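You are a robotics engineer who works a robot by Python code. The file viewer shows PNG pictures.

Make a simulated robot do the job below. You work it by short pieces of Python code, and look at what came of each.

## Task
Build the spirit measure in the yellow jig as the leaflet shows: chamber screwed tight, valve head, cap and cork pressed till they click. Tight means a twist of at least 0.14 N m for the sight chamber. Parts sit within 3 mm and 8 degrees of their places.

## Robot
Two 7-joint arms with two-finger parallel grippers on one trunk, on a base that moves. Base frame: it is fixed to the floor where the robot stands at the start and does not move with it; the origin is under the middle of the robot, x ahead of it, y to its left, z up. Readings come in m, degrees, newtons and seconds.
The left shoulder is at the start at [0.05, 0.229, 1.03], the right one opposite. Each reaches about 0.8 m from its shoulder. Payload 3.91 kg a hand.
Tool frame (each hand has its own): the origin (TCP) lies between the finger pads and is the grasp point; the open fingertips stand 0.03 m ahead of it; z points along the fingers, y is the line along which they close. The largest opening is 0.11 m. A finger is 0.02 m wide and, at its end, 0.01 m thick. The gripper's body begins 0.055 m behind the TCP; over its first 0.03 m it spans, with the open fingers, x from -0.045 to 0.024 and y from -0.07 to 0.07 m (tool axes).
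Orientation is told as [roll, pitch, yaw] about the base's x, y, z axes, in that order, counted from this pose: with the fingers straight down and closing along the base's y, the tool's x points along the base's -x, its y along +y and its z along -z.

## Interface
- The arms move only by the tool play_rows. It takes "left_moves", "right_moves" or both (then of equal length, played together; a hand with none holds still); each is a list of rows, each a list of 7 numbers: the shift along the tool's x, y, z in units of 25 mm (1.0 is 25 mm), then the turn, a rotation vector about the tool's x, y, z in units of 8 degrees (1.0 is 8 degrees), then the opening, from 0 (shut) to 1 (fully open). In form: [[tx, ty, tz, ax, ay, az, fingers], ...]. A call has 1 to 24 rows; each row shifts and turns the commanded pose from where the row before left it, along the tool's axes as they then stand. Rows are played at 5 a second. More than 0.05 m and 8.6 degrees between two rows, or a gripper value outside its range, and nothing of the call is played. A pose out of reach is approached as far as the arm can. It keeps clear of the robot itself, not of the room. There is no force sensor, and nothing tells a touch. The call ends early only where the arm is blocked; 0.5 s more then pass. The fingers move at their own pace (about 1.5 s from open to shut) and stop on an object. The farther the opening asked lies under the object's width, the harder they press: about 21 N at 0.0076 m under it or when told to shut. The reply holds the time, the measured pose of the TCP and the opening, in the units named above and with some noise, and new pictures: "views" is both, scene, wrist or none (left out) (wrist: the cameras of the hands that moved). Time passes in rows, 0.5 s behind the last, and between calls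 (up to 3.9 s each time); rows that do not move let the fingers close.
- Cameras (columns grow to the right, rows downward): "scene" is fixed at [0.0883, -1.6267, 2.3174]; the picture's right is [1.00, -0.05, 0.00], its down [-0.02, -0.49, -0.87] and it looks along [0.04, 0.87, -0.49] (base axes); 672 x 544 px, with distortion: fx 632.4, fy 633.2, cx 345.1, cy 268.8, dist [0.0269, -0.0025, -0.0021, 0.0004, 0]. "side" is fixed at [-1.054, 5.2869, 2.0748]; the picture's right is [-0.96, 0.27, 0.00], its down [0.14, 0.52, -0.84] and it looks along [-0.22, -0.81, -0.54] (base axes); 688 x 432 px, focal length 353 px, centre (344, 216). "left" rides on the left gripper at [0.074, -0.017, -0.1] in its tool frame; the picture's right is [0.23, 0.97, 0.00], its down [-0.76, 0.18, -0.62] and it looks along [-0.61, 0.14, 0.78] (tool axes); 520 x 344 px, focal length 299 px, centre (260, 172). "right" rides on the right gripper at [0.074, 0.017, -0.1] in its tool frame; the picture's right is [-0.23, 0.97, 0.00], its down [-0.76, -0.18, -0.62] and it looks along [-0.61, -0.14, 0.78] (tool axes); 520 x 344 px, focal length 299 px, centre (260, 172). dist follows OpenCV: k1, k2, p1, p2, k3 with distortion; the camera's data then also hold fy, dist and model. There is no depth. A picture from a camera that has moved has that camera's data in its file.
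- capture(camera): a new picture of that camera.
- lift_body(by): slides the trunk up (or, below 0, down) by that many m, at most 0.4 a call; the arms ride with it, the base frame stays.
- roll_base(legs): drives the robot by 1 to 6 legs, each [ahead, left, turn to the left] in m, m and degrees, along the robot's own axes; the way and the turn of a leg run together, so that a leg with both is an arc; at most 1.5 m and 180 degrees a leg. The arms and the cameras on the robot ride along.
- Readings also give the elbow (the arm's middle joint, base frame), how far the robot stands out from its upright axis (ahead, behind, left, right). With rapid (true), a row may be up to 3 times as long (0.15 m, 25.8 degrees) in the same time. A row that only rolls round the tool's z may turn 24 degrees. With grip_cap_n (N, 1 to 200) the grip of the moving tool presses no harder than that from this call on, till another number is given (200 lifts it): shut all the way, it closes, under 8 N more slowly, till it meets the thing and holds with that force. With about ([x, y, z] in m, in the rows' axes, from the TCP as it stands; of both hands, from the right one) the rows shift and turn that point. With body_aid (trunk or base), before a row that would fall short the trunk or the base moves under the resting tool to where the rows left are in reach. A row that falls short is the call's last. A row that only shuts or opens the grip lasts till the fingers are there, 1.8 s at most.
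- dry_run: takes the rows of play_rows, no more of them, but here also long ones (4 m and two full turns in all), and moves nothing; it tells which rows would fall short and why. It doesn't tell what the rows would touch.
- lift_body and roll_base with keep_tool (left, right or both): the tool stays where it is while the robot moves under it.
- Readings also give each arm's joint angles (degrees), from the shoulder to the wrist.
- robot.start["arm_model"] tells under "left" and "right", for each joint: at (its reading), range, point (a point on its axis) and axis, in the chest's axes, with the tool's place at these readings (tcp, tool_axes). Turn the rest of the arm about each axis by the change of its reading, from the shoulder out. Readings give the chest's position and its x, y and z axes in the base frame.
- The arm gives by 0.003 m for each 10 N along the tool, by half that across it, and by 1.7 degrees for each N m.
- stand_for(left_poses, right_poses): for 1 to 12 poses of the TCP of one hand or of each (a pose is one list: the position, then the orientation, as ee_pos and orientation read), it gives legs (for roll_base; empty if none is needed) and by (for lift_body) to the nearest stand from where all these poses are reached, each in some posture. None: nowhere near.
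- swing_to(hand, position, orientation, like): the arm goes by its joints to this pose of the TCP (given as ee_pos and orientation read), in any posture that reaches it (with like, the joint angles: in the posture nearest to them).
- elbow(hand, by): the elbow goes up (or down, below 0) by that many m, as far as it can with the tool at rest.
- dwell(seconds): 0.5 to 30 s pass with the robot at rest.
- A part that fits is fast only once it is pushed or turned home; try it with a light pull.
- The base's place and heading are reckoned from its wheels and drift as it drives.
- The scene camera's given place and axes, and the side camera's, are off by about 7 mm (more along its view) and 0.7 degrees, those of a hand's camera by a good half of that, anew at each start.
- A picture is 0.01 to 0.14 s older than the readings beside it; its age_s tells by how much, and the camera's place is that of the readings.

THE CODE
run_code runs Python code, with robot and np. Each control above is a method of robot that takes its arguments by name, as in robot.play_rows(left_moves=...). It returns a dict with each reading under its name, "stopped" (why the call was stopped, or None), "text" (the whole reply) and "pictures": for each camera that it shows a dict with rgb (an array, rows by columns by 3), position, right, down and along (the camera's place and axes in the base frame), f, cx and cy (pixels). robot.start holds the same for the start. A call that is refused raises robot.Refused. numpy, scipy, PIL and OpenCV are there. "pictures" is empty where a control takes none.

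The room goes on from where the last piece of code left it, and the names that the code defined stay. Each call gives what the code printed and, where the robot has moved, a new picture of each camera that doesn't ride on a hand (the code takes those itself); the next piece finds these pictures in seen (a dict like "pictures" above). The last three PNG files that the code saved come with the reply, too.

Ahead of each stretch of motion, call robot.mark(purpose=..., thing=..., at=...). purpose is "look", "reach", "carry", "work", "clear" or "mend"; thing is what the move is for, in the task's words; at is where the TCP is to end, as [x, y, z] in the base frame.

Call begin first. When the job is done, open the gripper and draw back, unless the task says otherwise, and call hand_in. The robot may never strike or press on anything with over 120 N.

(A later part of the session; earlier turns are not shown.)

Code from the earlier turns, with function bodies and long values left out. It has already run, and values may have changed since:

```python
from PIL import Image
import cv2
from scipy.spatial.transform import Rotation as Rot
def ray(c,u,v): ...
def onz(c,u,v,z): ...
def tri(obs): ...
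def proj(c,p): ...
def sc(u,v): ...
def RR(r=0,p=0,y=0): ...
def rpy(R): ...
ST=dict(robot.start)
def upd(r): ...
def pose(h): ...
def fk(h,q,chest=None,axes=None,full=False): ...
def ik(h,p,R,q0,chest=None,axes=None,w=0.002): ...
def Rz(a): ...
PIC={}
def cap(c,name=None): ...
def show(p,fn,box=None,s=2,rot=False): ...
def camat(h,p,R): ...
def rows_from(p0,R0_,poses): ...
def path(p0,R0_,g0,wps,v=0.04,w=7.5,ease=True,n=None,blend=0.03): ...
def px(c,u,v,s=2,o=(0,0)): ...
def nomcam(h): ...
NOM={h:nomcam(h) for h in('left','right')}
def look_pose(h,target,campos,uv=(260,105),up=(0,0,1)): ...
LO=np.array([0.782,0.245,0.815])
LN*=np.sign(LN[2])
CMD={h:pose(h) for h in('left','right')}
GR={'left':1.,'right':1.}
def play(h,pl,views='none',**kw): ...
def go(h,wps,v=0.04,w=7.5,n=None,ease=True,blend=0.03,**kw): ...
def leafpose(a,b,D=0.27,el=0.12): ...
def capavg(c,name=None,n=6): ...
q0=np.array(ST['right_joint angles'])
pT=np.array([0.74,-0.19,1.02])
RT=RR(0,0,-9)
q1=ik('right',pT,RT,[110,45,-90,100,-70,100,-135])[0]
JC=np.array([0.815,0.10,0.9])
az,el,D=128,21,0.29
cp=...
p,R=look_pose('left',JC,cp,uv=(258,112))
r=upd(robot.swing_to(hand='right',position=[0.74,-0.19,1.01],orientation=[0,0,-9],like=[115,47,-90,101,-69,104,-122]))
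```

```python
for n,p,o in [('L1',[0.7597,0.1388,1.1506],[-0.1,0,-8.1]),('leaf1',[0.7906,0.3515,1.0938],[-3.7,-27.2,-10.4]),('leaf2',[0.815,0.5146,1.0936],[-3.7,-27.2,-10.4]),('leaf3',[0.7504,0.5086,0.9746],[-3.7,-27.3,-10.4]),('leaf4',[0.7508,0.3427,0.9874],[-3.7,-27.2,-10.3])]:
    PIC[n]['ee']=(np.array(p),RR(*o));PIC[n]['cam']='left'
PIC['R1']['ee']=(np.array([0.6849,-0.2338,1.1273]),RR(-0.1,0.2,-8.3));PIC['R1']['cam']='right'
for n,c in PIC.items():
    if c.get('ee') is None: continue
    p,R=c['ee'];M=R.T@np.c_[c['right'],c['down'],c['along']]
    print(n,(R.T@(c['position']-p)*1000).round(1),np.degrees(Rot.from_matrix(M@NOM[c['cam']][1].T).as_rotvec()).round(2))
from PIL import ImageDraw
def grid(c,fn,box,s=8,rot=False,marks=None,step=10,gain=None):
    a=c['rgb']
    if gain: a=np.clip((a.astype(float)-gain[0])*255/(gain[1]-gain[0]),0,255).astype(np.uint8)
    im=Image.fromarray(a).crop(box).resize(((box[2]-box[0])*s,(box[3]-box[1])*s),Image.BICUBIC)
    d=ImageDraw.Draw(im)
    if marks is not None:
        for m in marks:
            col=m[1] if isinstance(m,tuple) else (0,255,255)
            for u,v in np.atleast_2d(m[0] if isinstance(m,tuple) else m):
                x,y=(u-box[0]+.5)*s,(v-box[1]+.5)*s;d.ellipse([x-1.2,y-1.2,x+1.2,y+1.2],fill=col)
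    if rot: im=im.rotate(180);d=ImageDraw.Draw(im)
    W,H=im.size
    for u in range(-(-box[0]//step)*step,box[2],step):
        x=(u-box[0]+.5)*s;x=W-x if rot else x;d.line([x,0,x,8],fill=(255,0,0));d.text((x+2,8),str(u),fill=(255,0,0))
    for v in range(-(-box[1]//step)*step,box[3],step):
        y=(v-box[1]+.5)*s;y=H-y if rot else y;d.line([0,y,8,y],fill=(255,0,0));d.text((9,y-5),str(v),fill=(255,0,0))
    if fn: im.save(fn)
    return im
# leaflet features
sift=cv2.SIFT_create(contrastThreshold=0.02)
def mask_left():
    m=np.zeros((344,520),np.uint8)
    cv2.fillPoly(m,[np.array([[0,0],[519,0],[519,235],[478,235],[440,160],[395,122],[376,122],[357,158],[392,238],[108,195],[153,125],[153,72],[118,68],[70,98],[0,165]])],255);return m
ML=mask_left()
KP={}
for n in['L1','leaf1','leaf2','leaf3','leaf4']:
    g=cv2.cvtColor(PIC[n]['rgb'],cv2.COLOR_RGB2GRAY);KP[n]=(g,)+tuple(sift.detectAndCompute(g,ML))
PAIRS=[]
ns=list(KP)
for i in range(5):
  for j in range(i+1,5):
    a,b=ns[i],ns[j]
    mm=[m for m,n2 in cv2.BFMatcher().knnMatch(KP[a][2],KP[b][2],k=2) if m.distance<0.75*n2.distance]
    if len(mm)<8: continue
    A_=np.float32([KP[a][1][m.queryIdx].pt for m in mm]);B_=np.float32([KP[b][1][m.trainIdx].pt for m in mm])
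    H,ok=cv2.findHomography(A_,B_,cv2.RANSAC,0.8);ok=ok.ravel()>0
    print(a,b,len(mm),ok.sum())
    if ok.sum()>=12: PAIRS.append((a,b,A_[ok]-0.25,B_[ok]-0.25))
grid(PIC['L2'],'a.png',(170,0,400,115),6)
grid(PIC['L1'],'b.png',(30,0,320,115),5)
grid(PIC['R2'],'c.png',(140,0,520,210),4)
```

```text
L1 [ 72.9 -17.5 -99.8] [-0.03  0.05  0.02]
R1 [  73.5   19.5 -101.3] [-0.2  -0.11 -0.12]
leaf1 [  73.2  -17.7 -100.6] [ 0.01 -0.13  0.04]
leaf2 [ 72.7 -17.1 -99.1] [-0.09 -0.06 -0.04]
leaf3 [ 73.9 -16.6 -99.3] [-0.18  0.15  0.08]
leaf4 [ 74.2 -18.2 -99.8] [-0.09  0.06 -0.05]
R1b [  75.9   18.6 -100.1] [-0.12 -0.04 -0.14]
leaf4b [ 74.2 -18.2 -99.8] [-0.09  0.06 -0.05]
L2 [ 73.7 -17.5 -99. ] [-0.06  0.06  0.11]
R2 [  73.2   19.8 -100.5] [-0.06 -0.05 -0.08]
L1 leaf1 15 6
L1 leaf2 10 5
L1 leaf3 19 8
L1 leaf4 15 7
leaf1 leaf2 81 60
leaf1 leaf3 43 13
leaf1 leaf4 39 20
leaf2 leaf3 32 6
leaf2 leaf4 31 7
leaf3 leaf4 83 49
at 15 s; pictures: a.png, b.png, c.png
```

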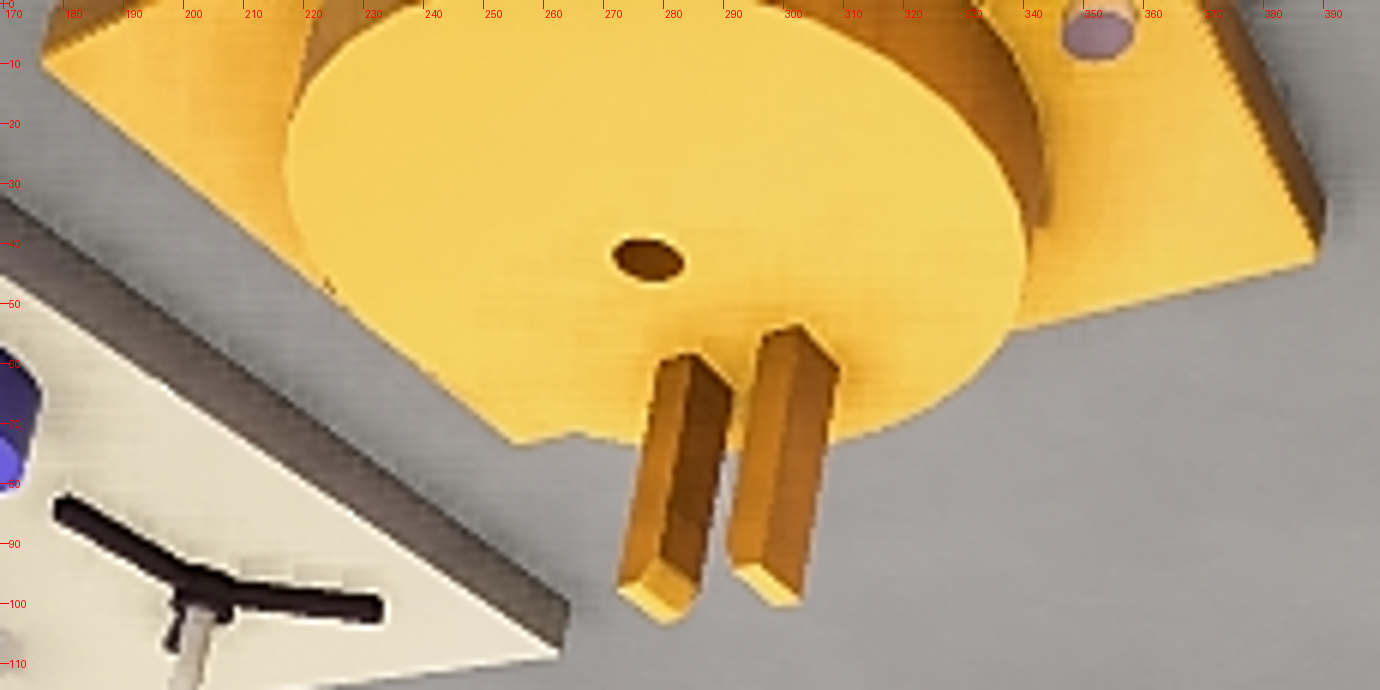

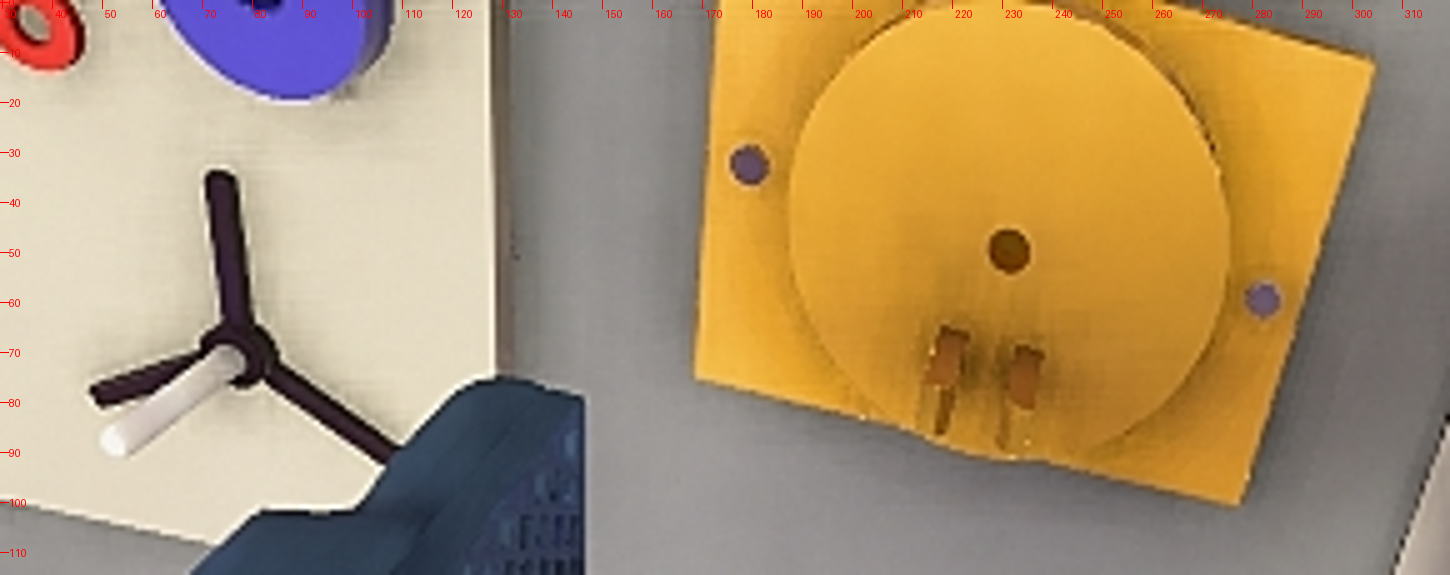

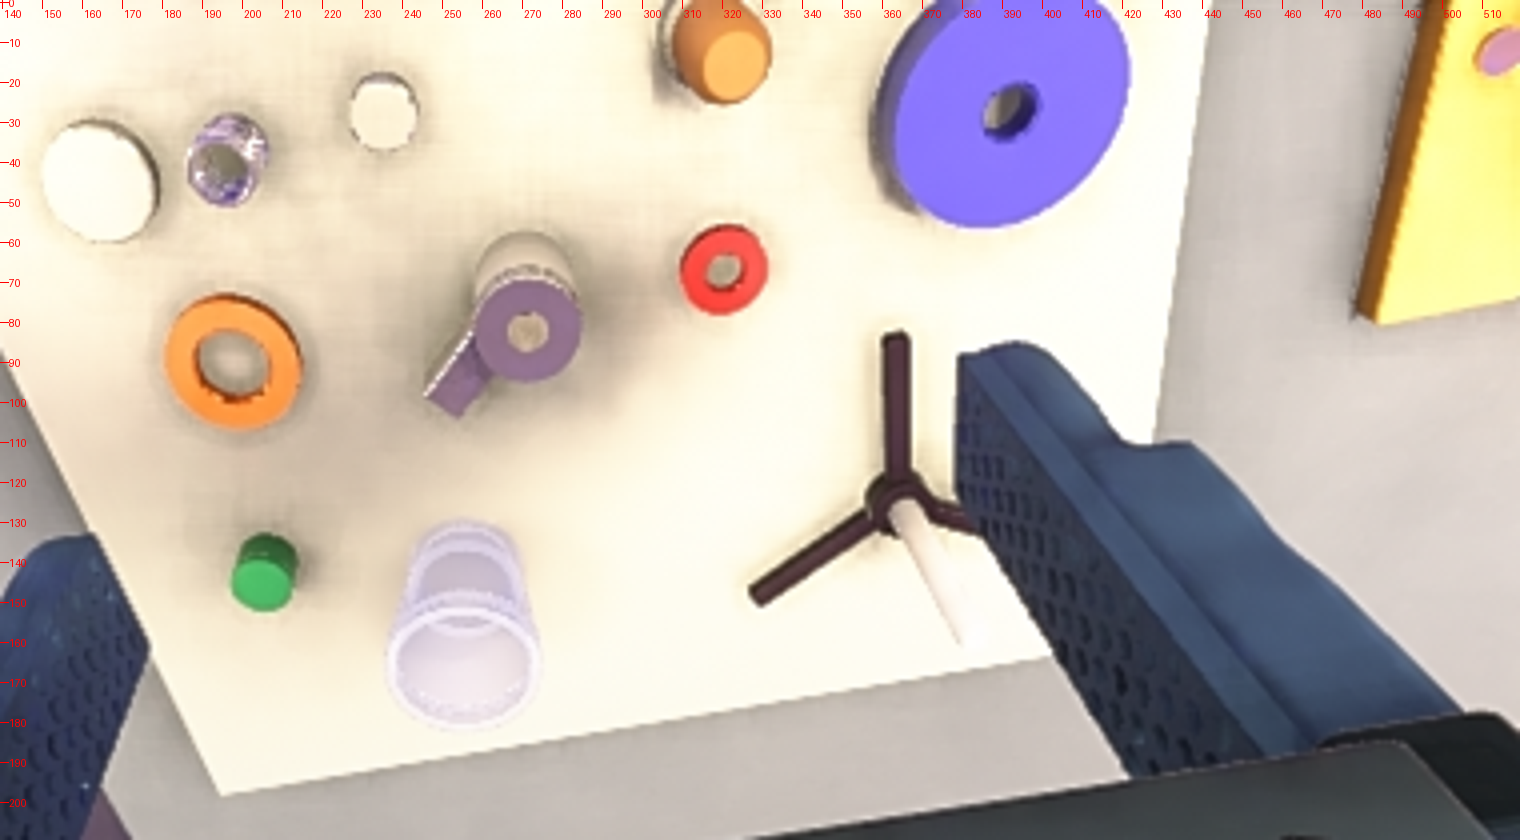

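```python
src=r'''
from scipy.ndimage import map_coordinates, gaussian_filter
F=298.8;CX=259.5;CY=171.5
def rv(w):
    t=np.linalg.norm(w)
    if t<1e-12: return np.eye(3)
    k=w/t;K=np.array([[0,-k[2],k[1]],[k[2],0,-k[0]],[-k[1],k[0],0]]);return np.eye(3)+np.sin(t)*K+(1-np.cos(t))*K@K
X={}   # parameters (mm, degrees)
PRI={} # priors: name -> (mean, sd)
OBS={} # key -> (deps, fn)
def par(n,v,sd=None,reset=True):
    if reset or n not in X: X[n]=np.array(v,float)
    if sd is not None: PRI[n]=(np.array(v,float),np.ones(len(v))*np.array(sd,float))
def camtool(h):
    t,M=NOM[h];x=X['he_'+h]
    return t*1000+x[:3],rv(np.radians(x[3:6]))@M
def tool(v):
    p,R=PIC[v]['ee'];d=X.get('v_'+v)
    p=p*1000
    if PIC[v]['cam']=='left': p=p+X['armoff']
    if d is not None: return p+d[:3],rv(np.radians(d[3:]))@R
    return p,R
def cam(v,frame='w'):
    t,M=camtool(PIC[v]['cam'])
    if frame=='t': return t,M
    p,R=tool(v);return p+R@t,R@M
def pj(v,Pw,frame='w'):
    o,M=cam(v,frame);q=(np.atleast_2d(Pw)-o)@M
    return np.c_[CX+F*q[:,0]/q[:,2],CY+F*q[:,1]/q[:,2]]
def rays(v,uv,frame='w'):
    o,M=cam(v,frame);uv=np.atleast_2d(uv)
    d=np.c_[(uv[:,0]-CX)/F,(uv[:,1]-CY)/F,np.ones(len(uv))]@M.T
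    return o,d/np.linalg.norm(d,axis=1)[:,None]
def atz(v,uv,z,frame='w'):
    o,d=rays(v,uv,frame);return o+d*((z-o[2])/d[:,2])[:,None]
def vdeps(v):
    if 'v_'+v not in X: par('v_'+v,[0]*6,[.2,.2,.2,.04,.04,.04])
    return ['he_'+PIC[v]['cam'],'v_'+v]+(['armoff'] if PIC[v]['cam']=='left' else [])
def tri2(obs):
    A=np.zeros((3,3));b=np.zeros(3)
    for v,u,w in obs:
        o,d=rays(v,[u,w]);M=np.eye(3)-np.outer(d[0],d[0]);A+=M;b+=M@o
    return np.linalg.solve(A,b)
def point(n,obs,sd=0.5):
    if n not in X: par(n,tri2(obs))
    for v,u,w in obs:
        OBS[(n,v)]=(vdeps(v)+[n],lambda v=v,u=u,w=w:(pj(v,X[n][:3])[0]-[u,w])/sd)
def solve(free=None,it=8,verbose=True,huber=2.0,keys=None):
    ob={k:o for k,o in OBS.items() if (keys is None or keys(k))}
    used=set(d for o in ob.values() for d in o[0])
    names=[n for n in X if n in used and (free is None or n in free)]
    ob={k:o for k,o in ob.items() if any(d in names for d in o[0])}
    off={};N=0
    for n in names: off[n]=N;N+=len(X[n])
    for _ in range(it):
        H=np.eye(N)*1e-6;g=np.zeros(N);cost=0
        for k,(deps,fn) in ob.items():
            r=fn();cols=[];J=[]
            for d in dict.fromkeys(deps):
                if d not in off: continue
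                for i in range(len(X[d])):
                    X[d][i]+=1e-3;J.append((fn()-r)/1e-3);X[d][i]-=1e-3;cols.append(off[d]+i)
            J=np.array(J).T;w=1/(1+(r/huber)**2) if _>1 else np.minimum(1,huber/np.maximum(abs(r),1e-9))
            H[np.ix_(cols,cols)]+=J.T@(J*w[:,None]);g[cols]+=J.T@(w*r);cost+=(w*r*r).sum()
        for n in names:
            if n in PRI:
                m,s=PRI[n];i=np.arange(len(m))+off[n];H[i,i]+=1/s**2;g[i]+=(X[n]-m)/s**2
        dx=-np.linalg.solve(H,g)
        for n in names: X[n]=X[n]+dx[off[n]:off[n]+len(X[n])]
        if abs(dx).max()<2e-3: break
    C=np.sqrt(np.diag(np.linalg.inv(H)))
    global SD
    SD={n:C[off[n]:off[n]+len(X[n])] for n in names}
    if verbose: print('cost',round(cost,1),'n',sum(len(o[1]()) for o in ob.values()),'step',abs(dx).max().round(4))
def rep(*ns):
    for n in ns: print(n,X[n].round(2),'+-',SD[n].round(2) if n in SD else '')
def worst(k=10):
    L=sorted([(float(np.sqrt(np.mean(o[1]()**2))),key) for key,o in OBS.items()],key=lambda x:-x[0])[:k]
    print([(round(a,1),b) for a,b in L])
'''
exec(src)
par('he_left',[0]*6,[3,3,3,.4,.4,.4]);par('he_right',[0]*6,[3,3,3,.4,.4,.4]);par('armoff',[0]*3,[1,1,1])
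point('p_hole',[('L2',277.5,42.8),('L1',231.3,49.7)],.3)
point('p_jfr',[('L2',255.7,73.8),('L1',168.3,75.1),('R2',483.8,80.8),('R1',466.2,76.2)])
point('p_jfl',[('L2',389.2,43.0),('L1',277.7,100.5)])
point('p_sl',[('L2',352.5,5.5),('L1',281.9,59.3)])
point('p_sr',[('L1',179.5,32.3),('R2',515.3,12.5),('R1',486.2,27.2)])
point('p_red',[('R2',320.3,67.3),('R1b',347.3,63.9)])
point('p_body',[('R2',271.5,82.3),('R1b',314.1,73.7)],.3)
point('p_or',[('R2',197.8,90.5),('R1b',256.1,79.5)])
point('p_green',[('R2',205.3,145),('R1b',256.9,122.3)])
point('p_cap',[('R2',392,27.5),('R1b',400.3,36.7),('L2',154.5,72.8)])
point('p_tfr',[('R2',194.8,198.3),('R1b',240.7,166.1)])
point('p_cork',[('R2',323,15.5),('R1b',354.7,27.9)])
point('p_ch',[('R2',255.5,166.5),('R1b',296.9,136.1)])
point('p_tip',[('L1',52.5,87.9),('L2',195.2,137.5)],1)
# leaflet plane: x = a + b*(y-400) + c*(z-950)
par('plane',[885,0.135,0.58])
def onplane(v,uv):
    a,b,c=X['plane'];n=np.array([1,-b,-c]);o,d=rays(v,uv);return o+d*(((np.array([a,400,950])-o)@n)/(d@n))[:,None]
for a,b,A_,B_ in PAIRS:
    OBS[('leaf',a,b)]=(vdeps(a)+vdeps(b)+['plane'],lambda a=a,b=b,A_=A_,B_=B_:(pj(b,onplane(a,A_))-B_).ravel()/0.5)
solve(it=15);rep(*[n for n in X]);worst()
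```

```text
cost 60.0 n 348 step 0.0012
he_left [-3.21 -3.34  2.01 -0.16 -0.2   0.  ] +- [1.54 1.7  2.48 0.09 0.14 0.08]
he_right [ 1.81  0.84 -3.42  0.1   0.22 -0.1 ] +- [1.69 2.58 2.51 0.21 0.21 0.33]
armoff [ 0.18 -0.11 -0.38] +- [0.97 0.98 0.98]
p_hole [814.44 101.74 829.89] +- [1.38 1.81 2.06]
v_L2 [-0.03 -0.01 -0.02  0.    0.01 -0.01] +- [0.2  0.2  0.2  0.04 0.04 0.04]
v_L1 [ 0.03  0.01  0.01  0.   -0.01  0.  ] +- [0.2  0.2  0.2  0.04 0.04 0.04]
p_jfr [864.29   8.63 812.21] +- [1.55 1.95 2.11]
v_R2 [ 0.02  0.04  0.05  0.01 -0.01  0.  ] +- [0.19 0.2  0.2  0.04 0.04 0.04]
v_R1 [ 0.03 -0.08 -0.02 -0.02 -0.   -0.01] +- [0.19 0.19 0.2  0.04 0.04 0.04]
p_jfl [890.66 175.53 812.29] +- [1.85 1.8  2.29]
p_sl [826.51 173.59 814.34] +- [1.57 1.8  2.28]
p_sr [803.39  29.92 813.93] +- [1.6  1.89 2.49]
p_red [ 786.21 -144.76  813.48] +- [ 4.33  2.57 10.2 ]
v_R1b [-0.06  0.05 -0.01  0.01  0.01  0.01] +- [0.19 0.19 0.2  0.04 0.04 0.04]
p_body [ 770.8  -192.12  843.43] +- [2.42 2.47 4.7 ]
p_or [ 761.07 -270.52  814.21] +- [2.67 2.88 5.19]
p_green [ 821.91 -293.65  819.89] +- [3.31 3.05 5.29]
p_cap [767.31 -80.22 835.63] +- [1.51 2.18 2.09]
p_tfr [ 900.19 -355.25  808.63] +- [4.3  3.61 5.48]
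p_cork [ 731.66 -134.29  852.76] +- [2.67 2.62 8.06]
p_ch [ 845.81 -239.54  858.  ] +- [3.63 2.71 5.18]
p_tip [ 863.44 -117.04  889.27] +- [2.15 3.08 2.91]
plane [891.67   0.13   0.58] +- [2.79 0.   0.  ]
v_leaf1 [ 0.41 -0.13  0.43 -0.01 -0.06 -0.06] +- [0.17 0.16 0.16 0.03 0.04 0.03]
v_leaf2 [-0.27 -0.1  -0.07 -0.    0.02 -0.01] +- [0.18 0.17 0.16 0.03 0.04 0.03]
v_leaf3 [ 0.2  -0.13 -0.14 -0.02 -0.    0.03] +- [0.18 0.17 0.17 0.03 0.04 0.03]
v_leaf4 [-0.34  0.36 -0.22  0.03  0.04  0.04] +- [0.17 0.16 0.16 0.03 0.04 0.03]
[(0.8, ('p_jfr', 'R2')), (0.8, ('leaf', 'leaf1', 'leaf3')), (0.7, ('p_sr', 'L1')), (0.7, ('p_jfr', 'R1')), (0.6, ('p_sr', 'R2')), (0.6, ('p_green', 'R1b')), (0.6, ('p_tip', 'L2')), (0.5, ('p_tfr', 'R1b')), (0.5, ('p_ch', 'R1b')), (0.5, ('leaf', 'leaf3', 'leaf4'))]
at 15 s; pictures: none, as the robot has not moved
```

```python
hub=atz('R2',[364.3,125.5],816)[0];l1=atz('R2',[363.0,83],816)[0];l2=atz('R2',[329,148.7],816)[0]
print(hub,l1,l2,[np.degrees(np.arctan2(*(l-hub)[1::-1])) for l in(l1,l2)],[np.linalg.norm(l-hub) for l in(l1,l2)])
hub=atz('L1',[77.3,69.8],816)[0];l1=atz('L1',[73.5,34],816)[0];l2=atz('L1',[48,78.5],816)[0]
print(hub,l1,l2,[np.degrees(np.arctan2(*(l-hub)[1::-1])) for l in(l1,l2)])
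for uv in[(301.8,53.3),(296,55),(309,61),(284.5,58),(278.5,59.7),(291.2,64)]: print(uv,atz('L2',uv,829.9)[0]-X['p_hole'])
```

```text
[ 867.7809 -115.9644  816.    ] [ 817.2635 -108.4765  816.    ] [ 883.7607 -160.5898  816.    ] [np.float64(171.56879788485077), np.float64(-70.29821030454451)] [np.float64(51.06935230596605), np.float64(47.400192876348214)]
[ 866.9098 -121.7452  816.    ] [ 817.0626 -112.6081  816.    ] [ 884.1397 -168.8526  816.    ] [np.float64(169.61293073539505), np.float64(-69.90957909387141)]
(301.8, 53.3) [25.8877  9.3892  0.0122]
(296, 55) [25.1314  2.3281  0.0122]
(309, 61) [40.5369  7.131   0.0122]
(284.5, 58) [ 23.0416 -11.8826   0.0122]
(278.5, 59.7) [ 22.09   -19.8253   0.0122]
(291.2, 64) [ 35.4249 -13.2932   0.0122]
at 15 s; pictures: none, as the robot has not moved
```

```python
robot.mark(purpose='reach',thing='the three-legged plunger with its stem',at=[0.865,-0.118,0.94])
go('right',[([0.865,-0.118,0.94],RR(0,0,-9.5),0.4)],v=0.035)
a=capavg('right','R3');capavg('left','L3')
grid(a,'a.png',(120,0,420,240),4)
grid(PIC['L3'],'b.png',(120,20,300,220),5)
```

```text
right t 17.1 pos [ 0.864  -0.1183  0.9379] rpy [0.0, 0.3, -9.6] w 0.0439 err mm [-1.  -0.3 -2.1] q [102.1, 24.0, -91.3, 73.8, -80.2, 96.6, -128.3]
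at 17 s; pictures: scene, side, a.png, b.png
```

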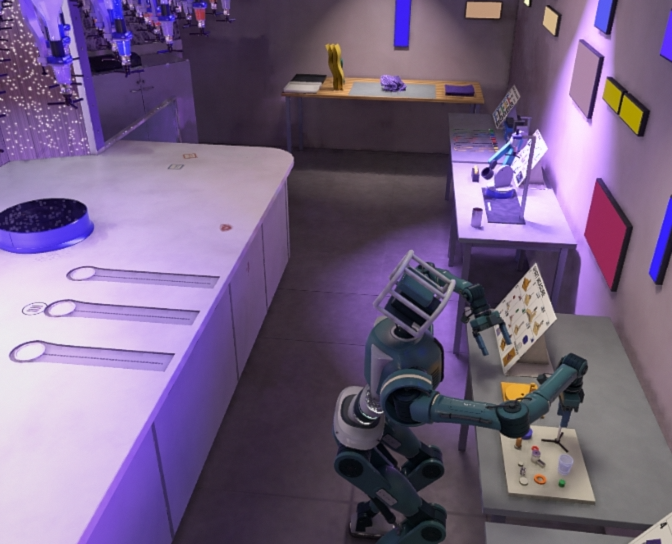

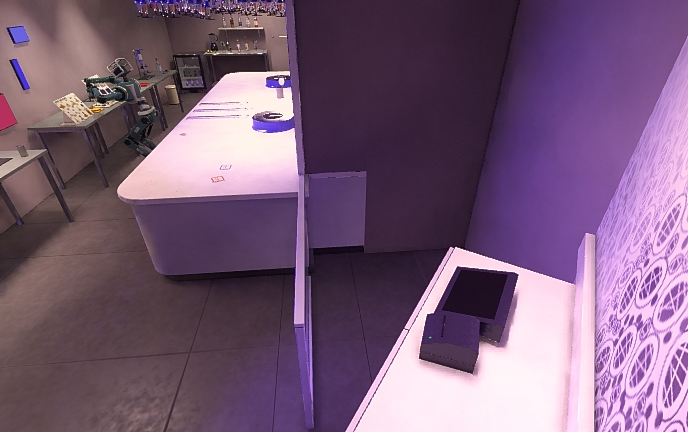

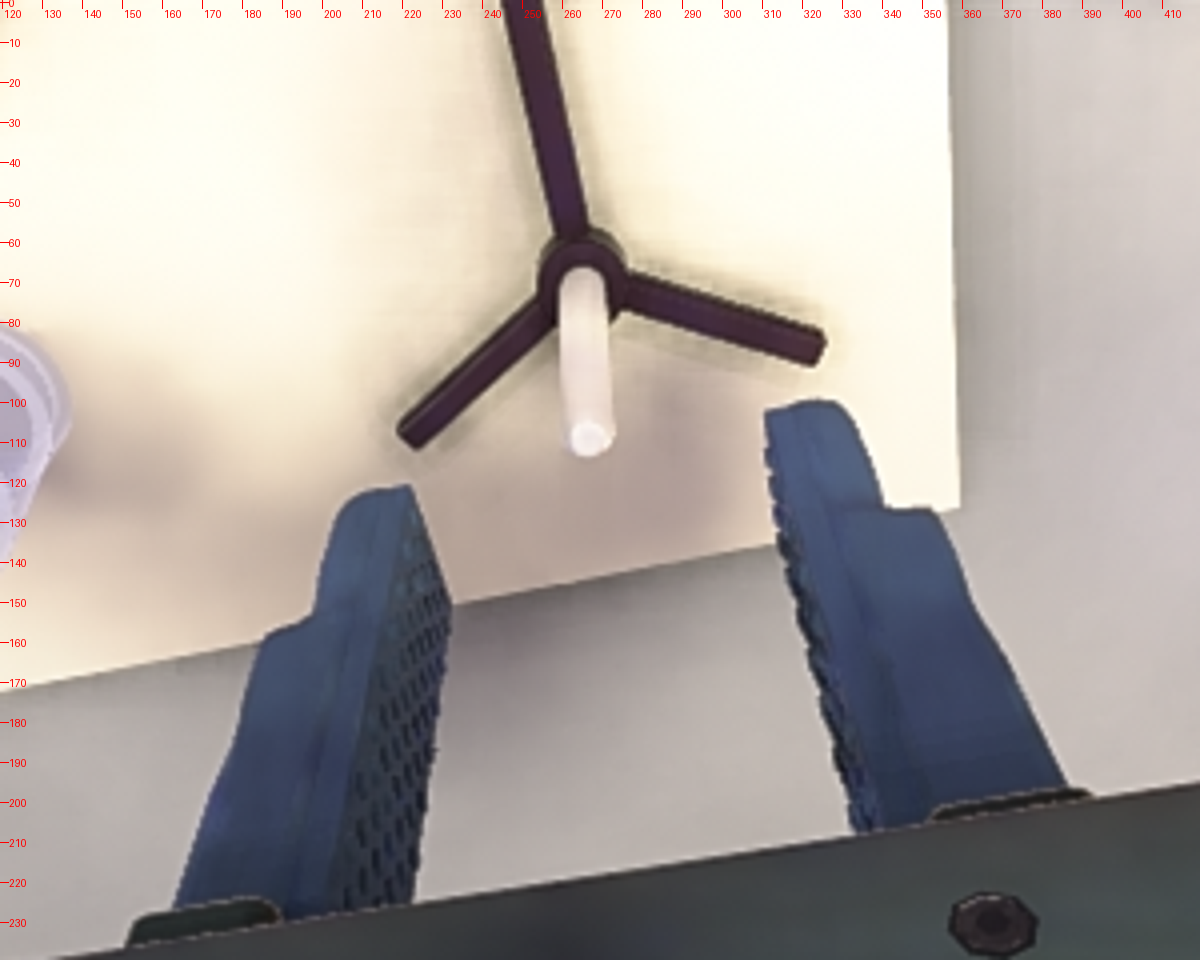

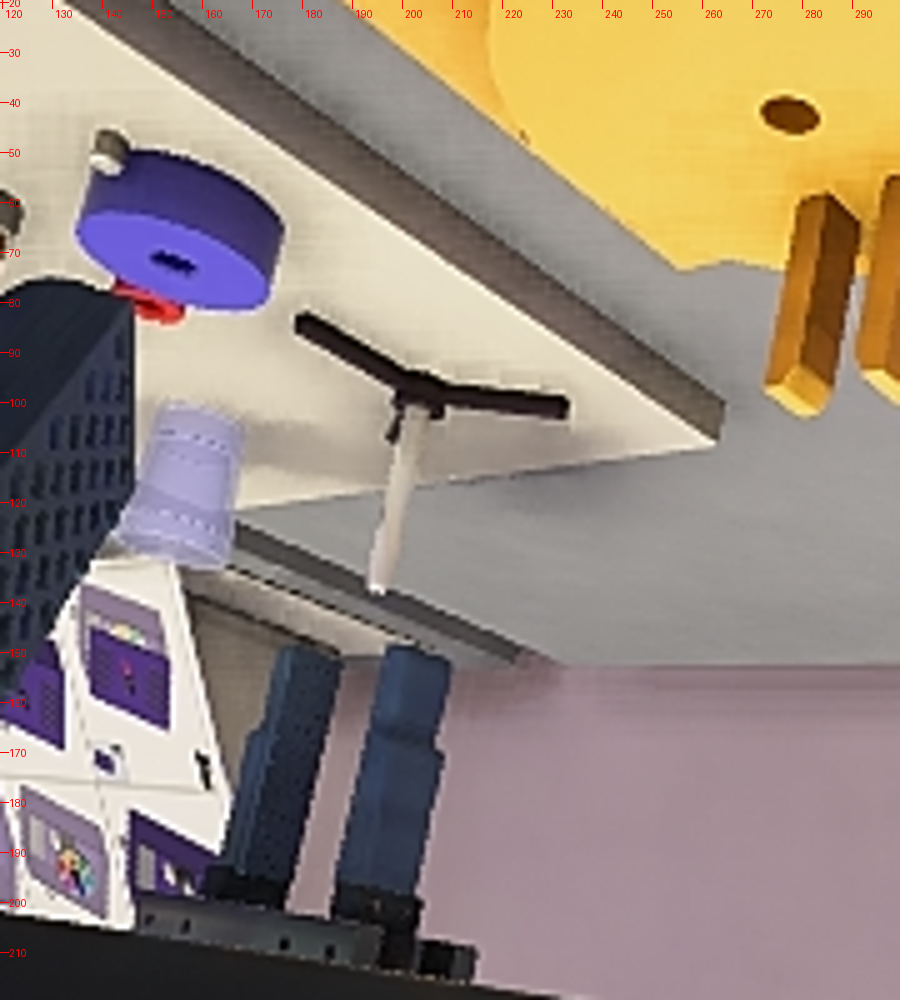

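```python
src2=r'''
EDG={}
def edges(v,uv,nn,W=2.5,thr=4,ch=None,sign=0):
    img=PIC[v]['rgb'].astype(float)
    if ch is not None: img=(img@np.array(ch,float))[:,:,None]
    img=gaussian_filter(img,(0.5,0.5,0))
    ts=np.arange(-W-.5,W+.51,0.1)
    U=uv[:,0,None]+nn[:,0,None]*ts;V=uv[:,1,None]+nn[:,1,None]*ts
    pr=np.stack([map_coordinates(img[:,:,k],[V,U],order=3,mode='nearest') for k in range(img.shape[2])],-1)
    d=(pr[:,10:]-pr[:,:-10]);t2=ts[5:-5]
    g=np.linalg.norm(d,axis=-1) if not sign else sign*d[:,:,0]
    k=np.argmax(g*np.exp(-(t2/(1.5*W))**2/2),1);
    for _ in range(4):
        i=np.arange(len(k));kl=np.maximum(k-1,0);kr=np.minimum(k+1,len(t2)-1)
        k=np.where(g[i,kl]>g[i,k],kl,np.where(g[i,kr]>g[i,k],kr,k))
    ok=(g[i,k]>thr)&(k>0)&(k<len(t2)-1)&(uv[:,0]>2)&(uv[:,0]<517)&(uv[:,1]>2)&(uv[:,1]<341)
    return uv+nn*t2[k][:,None],ok
def curve(key,v,deps,fn,frame='w',W=2.5,thr=4,ch=None,sign=0,sd=0.6,keep=None):
    """fn() -> (points, tangents) in 3D"""
    P_,T=fn();uv=pj(v,P_,frame);t=pj(v,P_+T*0.05,frame)-uv;t/=np.linalg.norm(t,axis=1)[:,None]
    nn=np.c_[t[:,1],-t[:,0]]
    e,ok=edges(v,uv,nn,W,thr,ch,sign)
    if keep is not None: ok&=keep(uv)
    if ok.sum()<2:
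        OBS.pop((key,v),None);print('no edge',key,v);return
    s=sd*max(1,np.sqrt(ok.sum()/12))
    dd=(vdeps(v) if frame=='w' else ['he_'+PIC[v]['cam']])+list(deps)
    OBS[(key,v)]=(dd,lambda:((pj(v,fn()[0][ok],frame)-e[ok])*nn[ok]).sum(1)/s)
    EDG[(key,v)]=(e[ok],lambda:pj(v,fn()[0],frame))
def arc(c,r,a0,a1,n):
    a=np.radians(np.linspace(a0,a1,n,endpoint=abs(a1-a0)<360))
    return np.array(c)+r*np.c_[np.cos(a),np.sin(a),0*a],np.c_[-np.sin(a),np.cos(a),0*a]
def circ(key,v,deps,cr,a=(0,360),n=36,frame='w',**kw):
    """cr() -> x,y,z,r"""
    def fn():
        x,y,z,r=cr();return arc([x,y,z],r,a[0],a[1],n)
    curve(key,v,deps,fn,frame,**kw)
def seg(key,v,deps,ab,t=(0.05,0.95),n=16,frame='w',**kw):
    def fn():
        A,B=ab();A=np.array(A,float);B=np.array(B,float);s=np.linspace(t[0],t[1],n)[:,None]
        return A+(B-A)*s,np.tile((B-A)/np.linalg.norm(B-A),(n,1))
    curve(key,v,deps,fn,frame,**kw)
def sil(v,A,B,ra,rb,side,frame='w'):
    o,_=cam(v,frame);A=np.array(A,float);B=np.array(B,float);ax=(B-A)/np.linalg.norm(B-A);out=[]
    for Pp,r in((A,ra),(B,rb)):
        d=o-Pp;d=d-ax*(d@ax);D=np.linalg.norm(d);d/=D;s=np.cross(ax,d)*side;c=r/D
        out.append(Pp+r*(c*d+np.sqrt(1-c*c)*s))
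    return out
def cyl(key,v,deps,f,sides=(-1,1),frame='w',**kw):
    """f() -> A,B,ra,rb"""
    for s in sides: seg(key+str(s),v,deps,lambda s=s:sil(v,*f(),s,frame),frame=frame,**kw)
def overlay(v,fn,box,s=6,extra=None,**kw):
    m=[]
    for (k,vv),(e,f) in EDG.items():
        if vv==v and (k,vv) in OBS: m+=[(f(),(0,255,255)),(e,(255,0,0))]
    if extra is not None: m.append((extra,(0,255,0)))
    return grid(PIC[v],fn,box,s,marks=m,**kw)
def side_by_side(ims,fn):
    W=sum(i.width for i in ims)+6*len(ims);H=max(i.height for i in ims);o=Image.new('RGB',(W,H));x=0
    for i in ims: o.paste(i,(x,0));x+=i.width+6
    o.save(fn)
'''
exec(src2)
# finger corners: half width, tip z, pad offset
par('fing',[10,30,0],[0.7,0.7,0.7])
def fcorner(v,sx,sy,u,w):
    h=PIC[v]['cam'];W=PIC[v]['w']*1000
    OBS[('fc',v,sx,sy)]=(['he_'+h,'fing'],lambda:(pj(v,[sx*X['fing'][0],sy*(W/2+X['fing'][2]),X['fing'][1]],'t')[0]-[u,w])/0.6)
for a in[('R3',1,-1,221.8,120.8),('R3',-1,-1,232.5,151),('R3',1,1,310.8,102),('R2',1,1,379,88.3),('R2',-1,1,378.3,123.8),('R2',1,-1,163.3,133.3),('R2',-1,-1,177,162)]: fcorner(*a)
# left fingers (L2 crop, rotated)
for sx,sy,x,y in[(-1,1,290,299),(1,1,238,391),(-1,-1,941,425),(1,-1,941,539)]: fcorner('L2',sx,sy,460-x/3-.5,260-y/3-.5)
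point('p_tfl',[('R3',359.5,126.5),('L2',262.5,108.3)])
point('p_tip',[('R3',267.3,109)],1)
solve();rep('he_left','he_right','armoff','fing','p_tip','p_tfl','p_hole','p_tfr','p_body');worst()
print(atz('R3',[265.3,70.5],820))
```

```text
cost 64.9 n 376 step 0.0005
he_left [-3.84 -2.01  2.26 -0.07 -0.17  0.09] +- [0.49 0.32 0.85 0.08 0.11 0.07]
he_right [ 4.98 -3.82 -7.61  0.06  0.16 -0.18] +- [0.6  0.49 0.98 0.15 0.16 0.14]
armoff [-1.19 -0.94 -0.88] +- [0.72 0.86 0.9 ]
fing [ 9.74 29.87  1.01] +- [0.12 0.65 0.26]
p_tip [ 862.58 -118.35  888.05] +- [1.12 0.75 2.1 ]
p_tfl [942.52 -62.12 816.03] +- [1.08 0.58 1.48]
p_hole [813.38 101.42 829.9 ] +- [0.81 0.95 1.11]
p_tfr [ 896.96 -358.72  813.18] +- [3.59 2.7  4.84]
p_body [ 767.23 -195.85  848.19] +- [1.67 0.68 4.05]
[(0.8, ('fc', 'R2', -1, 1)), (0.8, ('leaf', 'leaf1', 'leaf3')), (0.7, ('p_cap', 'R2')), (0.7, ('fc', 'L2', 1, -1)), (0.7, ('fc', 'R3', 1, 1)), (0.7, ('p_jfr', 'R2')), (0.6, ('fc', 'R2', 1, -1)), (0.6, ('p_jfr', 'R1')), (0.6, ('fc', 'L2', -1, 1)), (0.6, ('p_cap', 'L2'))]
[[ 863.9864 -119.3492  820.    ]]
at 17 s; pictures: none, as the robot has not moved
```

```python
par('sp',[863.5,-119,4,822,8,6]) # x,y,stem r,hub top z,hub r
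X['sp']=X['sp'][:5]
def stem(z0,z1): 
    s=X['sp'];return [s[0],s[1],z0],[s[0],s[1],z1],s[2],s[2]
par('sp',[863.8,-119.2,3.7,824,7.5])
for _ in range(2):
    cyl('stem','R3',['sp'],lambda:stem(835,875),W=2.5,thr=3)
    cyl('stem','L3',['sp'],lambda:stem(840,878),W=2,thr=3)
    cyl('stem','L1',['sp'],lambda:stem(840,878),W=2,thr=3)
    circ('stembase','R3',['sp'],lambda:(X['sp'][0],X['sp'][1],X['sp'][3],X['sp'][2]),a=(100,240),n=12)
    solve();rep('sp','he_right','he_left','armoff')
side_by_side([overlay('R3',None,(240,45,295,125),10),overlay('L3',None,(175,80,235,150),10)],'a.png');worst()
```

```text
cost 97.2 n 482 step 0.0009
sp [ 863.38 -119.23    4.    824.19    7.5 ] +- [   1.09    0.49    0.08    3.29 1000.  ]
he_right [ 4.95 -3.89 -7.54  0.03  0.16 -0.19] +- [0.59 0.45 0.98 0.13 0.16 0.14]
he_left [-3.86 -1.99  2.27 -0.07 -0.16  0.09] +- [0.49 0.31 0.84 0.08 0.1  0.07]
armoff [-1.25 -1.08 -0.71] +- [0.7  0.83 0.89]
cost 97.2 n 482 step 0.001
sp [ 863.34 -119.22    4.01  824.29    7.5 ] +- [   1.09    0.49    0.08    3.26 1000.  ]
he_right [ 4.94 -3.88 -7.53  0.03  0.16 -0.19] +- [0.59 0.45 0.98 0.13 0.16 0.14]
he_left [-3.85 -1.99  2.27 -0.07 -0.16  0.09] +- [0.49 0.31 0.84 0.08 0.1  0.07]
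armoff [-1.27 -1.1  -0.69] +- [0.7  0.83 0.89]
[(1.1, ('stem1', 'L1')), (0.9, ('stem-1', 'L3')), (0.8, ('fc', 'R2', -1, 1)), (0.8, ('leaf', 'leaf1', 'leaf3')), (0.8, ('stem1', 'L3')), (0.7, ('stem1', 'R3')), (0.7, ('p_cap', 'R2')), (0.7, ('p_jfr', 'R1')), (0.7, ('fc', 'R2', 1, -1)), (0.7, ('fc', 'R3', 1, 1))]
at 17 s; pictures: a.png
```

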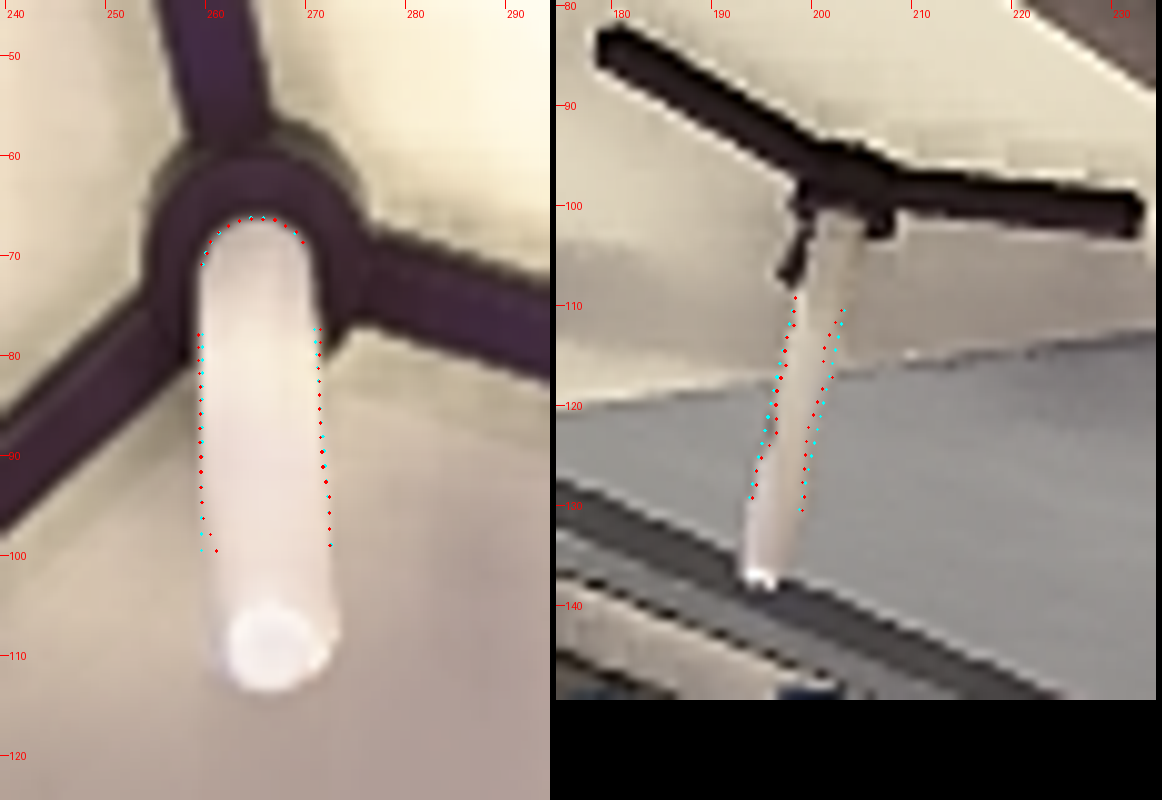

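```python
def to(wps,h='right',**kw):
    """waypoints in mm, from the measured pose"""
    CMD[h]=pose(h)
    return go(h,[(np.array(p,float)/1000,R,g) for p,R,g in wps],**kw)
def grip(g,h='right',**kw):
    r=upd(robot.play_rows(**{h+'_moves':[[0,0,0,0,0,0,g]]},views='none',**kw));GR[h]=g
    print('grip t',r['time_s'],'w',ST[h+'_width'],ST[h+'_ee_pos'],ST[h+'_orientation'],r['stopped'])
robot.mark(purpose='reach',thing='the three-legged plunger with its stem',at=[0.8633,-0.1192,0.876])
to([([863.3,-119.2,876],RR(0,0,-9.5),0.18)],v=0.02)
capavg('right','R4');capavg('left','L4')
side_by_side([grid(PIC['R4'],None,(200,20,360,220),4),grid(PIC['L4'],None,(160,60,260,190),6)],'a.png')
```

```text
right t 18.8 pos [ 0.864  -0.1202  0.8774] rpy [-0.1, -0.3, -9.4] w 0.0201 err mm [ 0.7 -1.   1.4] q [96.5, 25.7, -93.5, 77.4, -84.4, 90.5, -127.2]
at 19 s; pictures: scene, side, a.png
```

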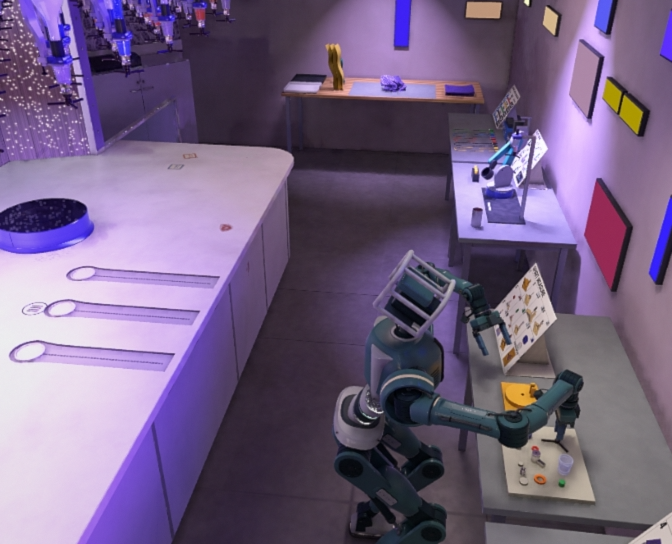

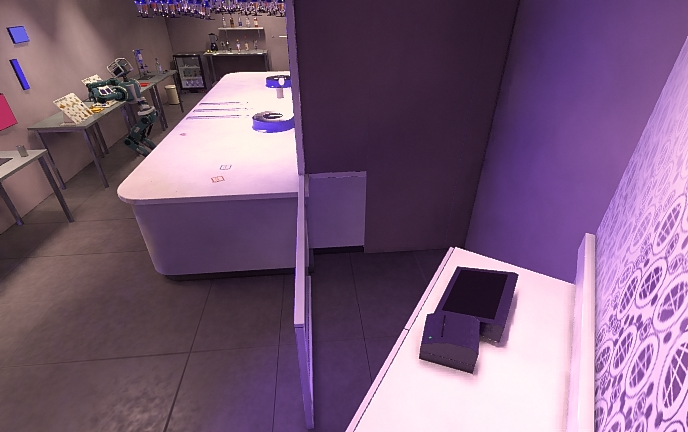

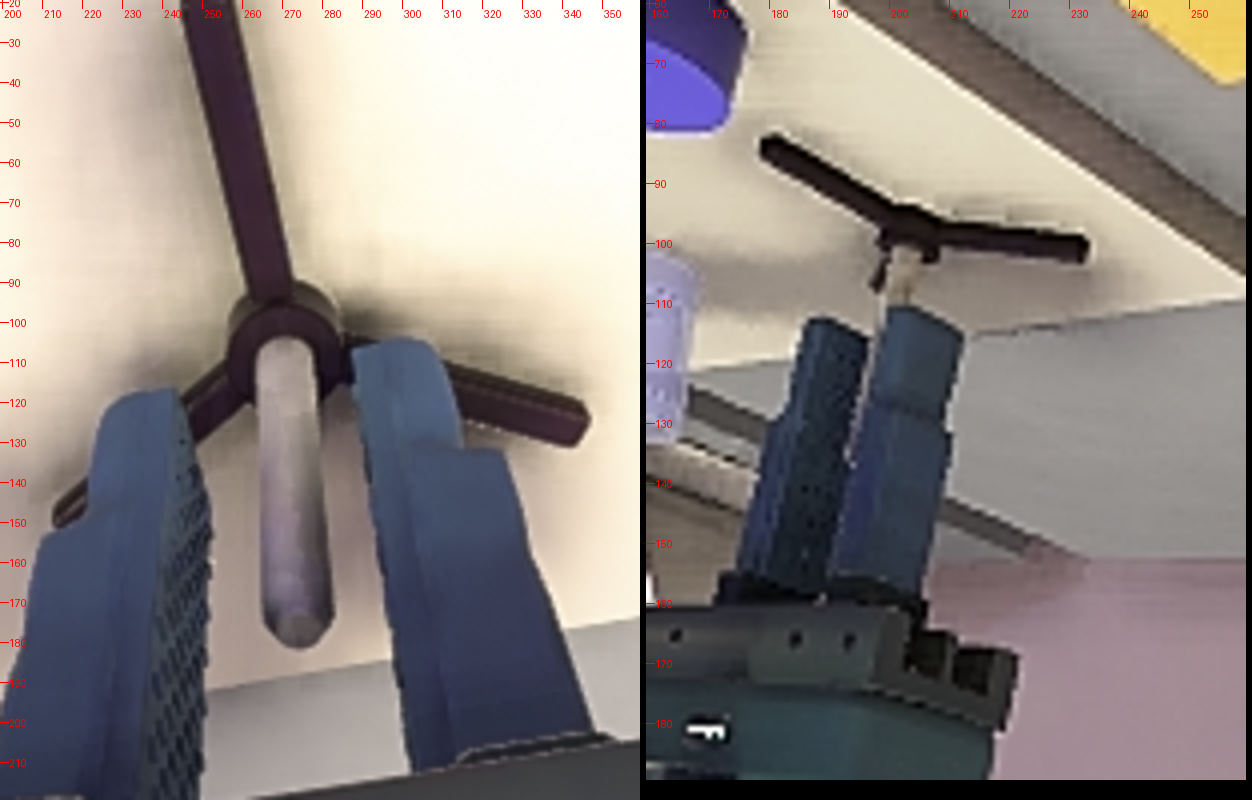

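```python
r=robot.dry_run(right_moves=[[0,0,0,0,0,0,0.18]]);print(r.keys(),r['text'])
for n in['R2','R3','R4']:
    c=PIC[n];p,R=c['ee'];M=R.T@np.c_[c['right'],c['down'],c['along']]
    print(n,(R.T@(c['position']-p)*1000).round(1),np.degrees(Rot.from_matrix(M@NOM[c['cam']][1].T).as_rotvec()).round(2))
print(ST['text'])
for a in[('R4',1,-1,243.3,116.3),('R4',1,1,287.8,106.2)]: fcorner(*a)
for _ in range(2):
    cyl('stem','R4',['sp'],lambda:stem(830,878),W=2.5,thr=3)
    circ('stembase','R4',['sp'],lambda:(X['sp'][0],X['sp'][1],X['sp'][3],X['sp'][2]),a=(100,240),n=12,W=4)
    solve();rep('sp','he_right','v_R3','v_R4','fing')
overlay('R4','a.png',(230,80,310,190),8);worst()
```

```text
dict_keys(['stopped', 'text', 'every row is in reach', 'pictures']) every row is in reach
R2 [  73.2   19.8 -100.5] [-0.06 -0.05 -0.08]
R3 [  74.9   19.4 -100.9] [-0.04 -0.13 -0.02]
R4 [  75.8   18.4 -101.4] [-0.01  0.15 -0.04]
time_s: 18.8
left_ee_pos: [0.7254, 0.2174, 0.9788]
left_orientation: [-2.2, -42.4, -55.8]
left_width: 0.11
left_joint angles: [103.6, 81.8, -82.1, 139.7, -79.1, 60.3, -167.4]
left_elbow: [0.5334, 0.5919, 1.0488]
right_ee_pos: [0.864, -0.1202, 0.8774]
right_orientation: [-0.1, -0.3, -9.4]
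right_width: 0.0201
right_joint angles: [96.5, 25.7, -93.5, 77.4, -84.4, 90.5, -127.2]
right_elbow: [0.635, -0.3098, 1.0628]
right joints allow a turn about the tool's z of: [300.0, -40.0]
trunk travel left (down, up): [-0.25, 0.253]
robot x, y, heading: [0.3452, 0.0781, -8.2]
stands out: [0.586, 0.295, 0.595, 0.41]
chest position: [0.3475, 0.079, 1.0304]
chest axes: [[0.9898, -0.1423, 0.0], [0.1423, 0.9898, 0.0], [0.0, 0.0, 1.0]]
cost 118.5 n 525 step 0.0018
sp [ 860.62 -117.94    3.82  834.85    7.5 ] +- [   0.89    0.36    0.06    2.07 1000.  ]
he_right [ 5.43 -3.83 -7.09  0.09 -0.02 -0.27] +- [0.54 0.38 0.89 0.11 0.15 0.14]
v_R3 [ 0.41  0.13  0.1   0.01 -0.03 -0.  ] +- [0.18 0.16 0.2  0.04 0.04 0.04]
v_R4 [-0.31 -0.06 -0.12 -0.01  0.01  0.  ] +- [0.19 0.16 0.2  0.04 0.04 0.04]
fing [ 9.79 30.17  1.13] +- [0.11 0.65 0.2 ]
cost 115.4 n 530 step 0.0015
sp [ 860.96 -118.05    3.85  833.53    7.5 ] +- [   0.88    0.35    0.06    1.98 1000.  ]
he_right [ 5.43 -3.86 -7.23  0.08 -0.   -0.26] +- [0.54 0.38 0.89 0.11 0.15 0.14]
v_R3 [ 0.37  0.15  0.09  0.01 -0.03 -0.  ] +- [0.18 0.16 0.2  0.04 0.04 0.04]
v_R4 [-0.28 -0.08 -0.1  -0.01  0.01  0.  ] +- [0.19 0.16 0.2  0.04 0.04 0.04]
fing [ 9.79 30.15  1.15] +- [0.11 0.65 0.2 ]
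[(1.5, ('fc', 'R4', 1, 1)), (1.1, ('stem1', 'L1')), (1.0, ('fc', 'R2', 1, -1)), (0.9, ('stem1', 'R4')), (0.8, ('leaf', 'leaf1', 'leaf3')), (0.8, ('p_jfr', 'R1')), (0.8, ('stem-1', 'L3')), (0.7, ('stem1', 'L3')), (0.7, ('fc', 'R4', 1, -1)), (0.7, ('stem1', 'R3'))]
at 19 s; pictures: scene, side, a.png
```

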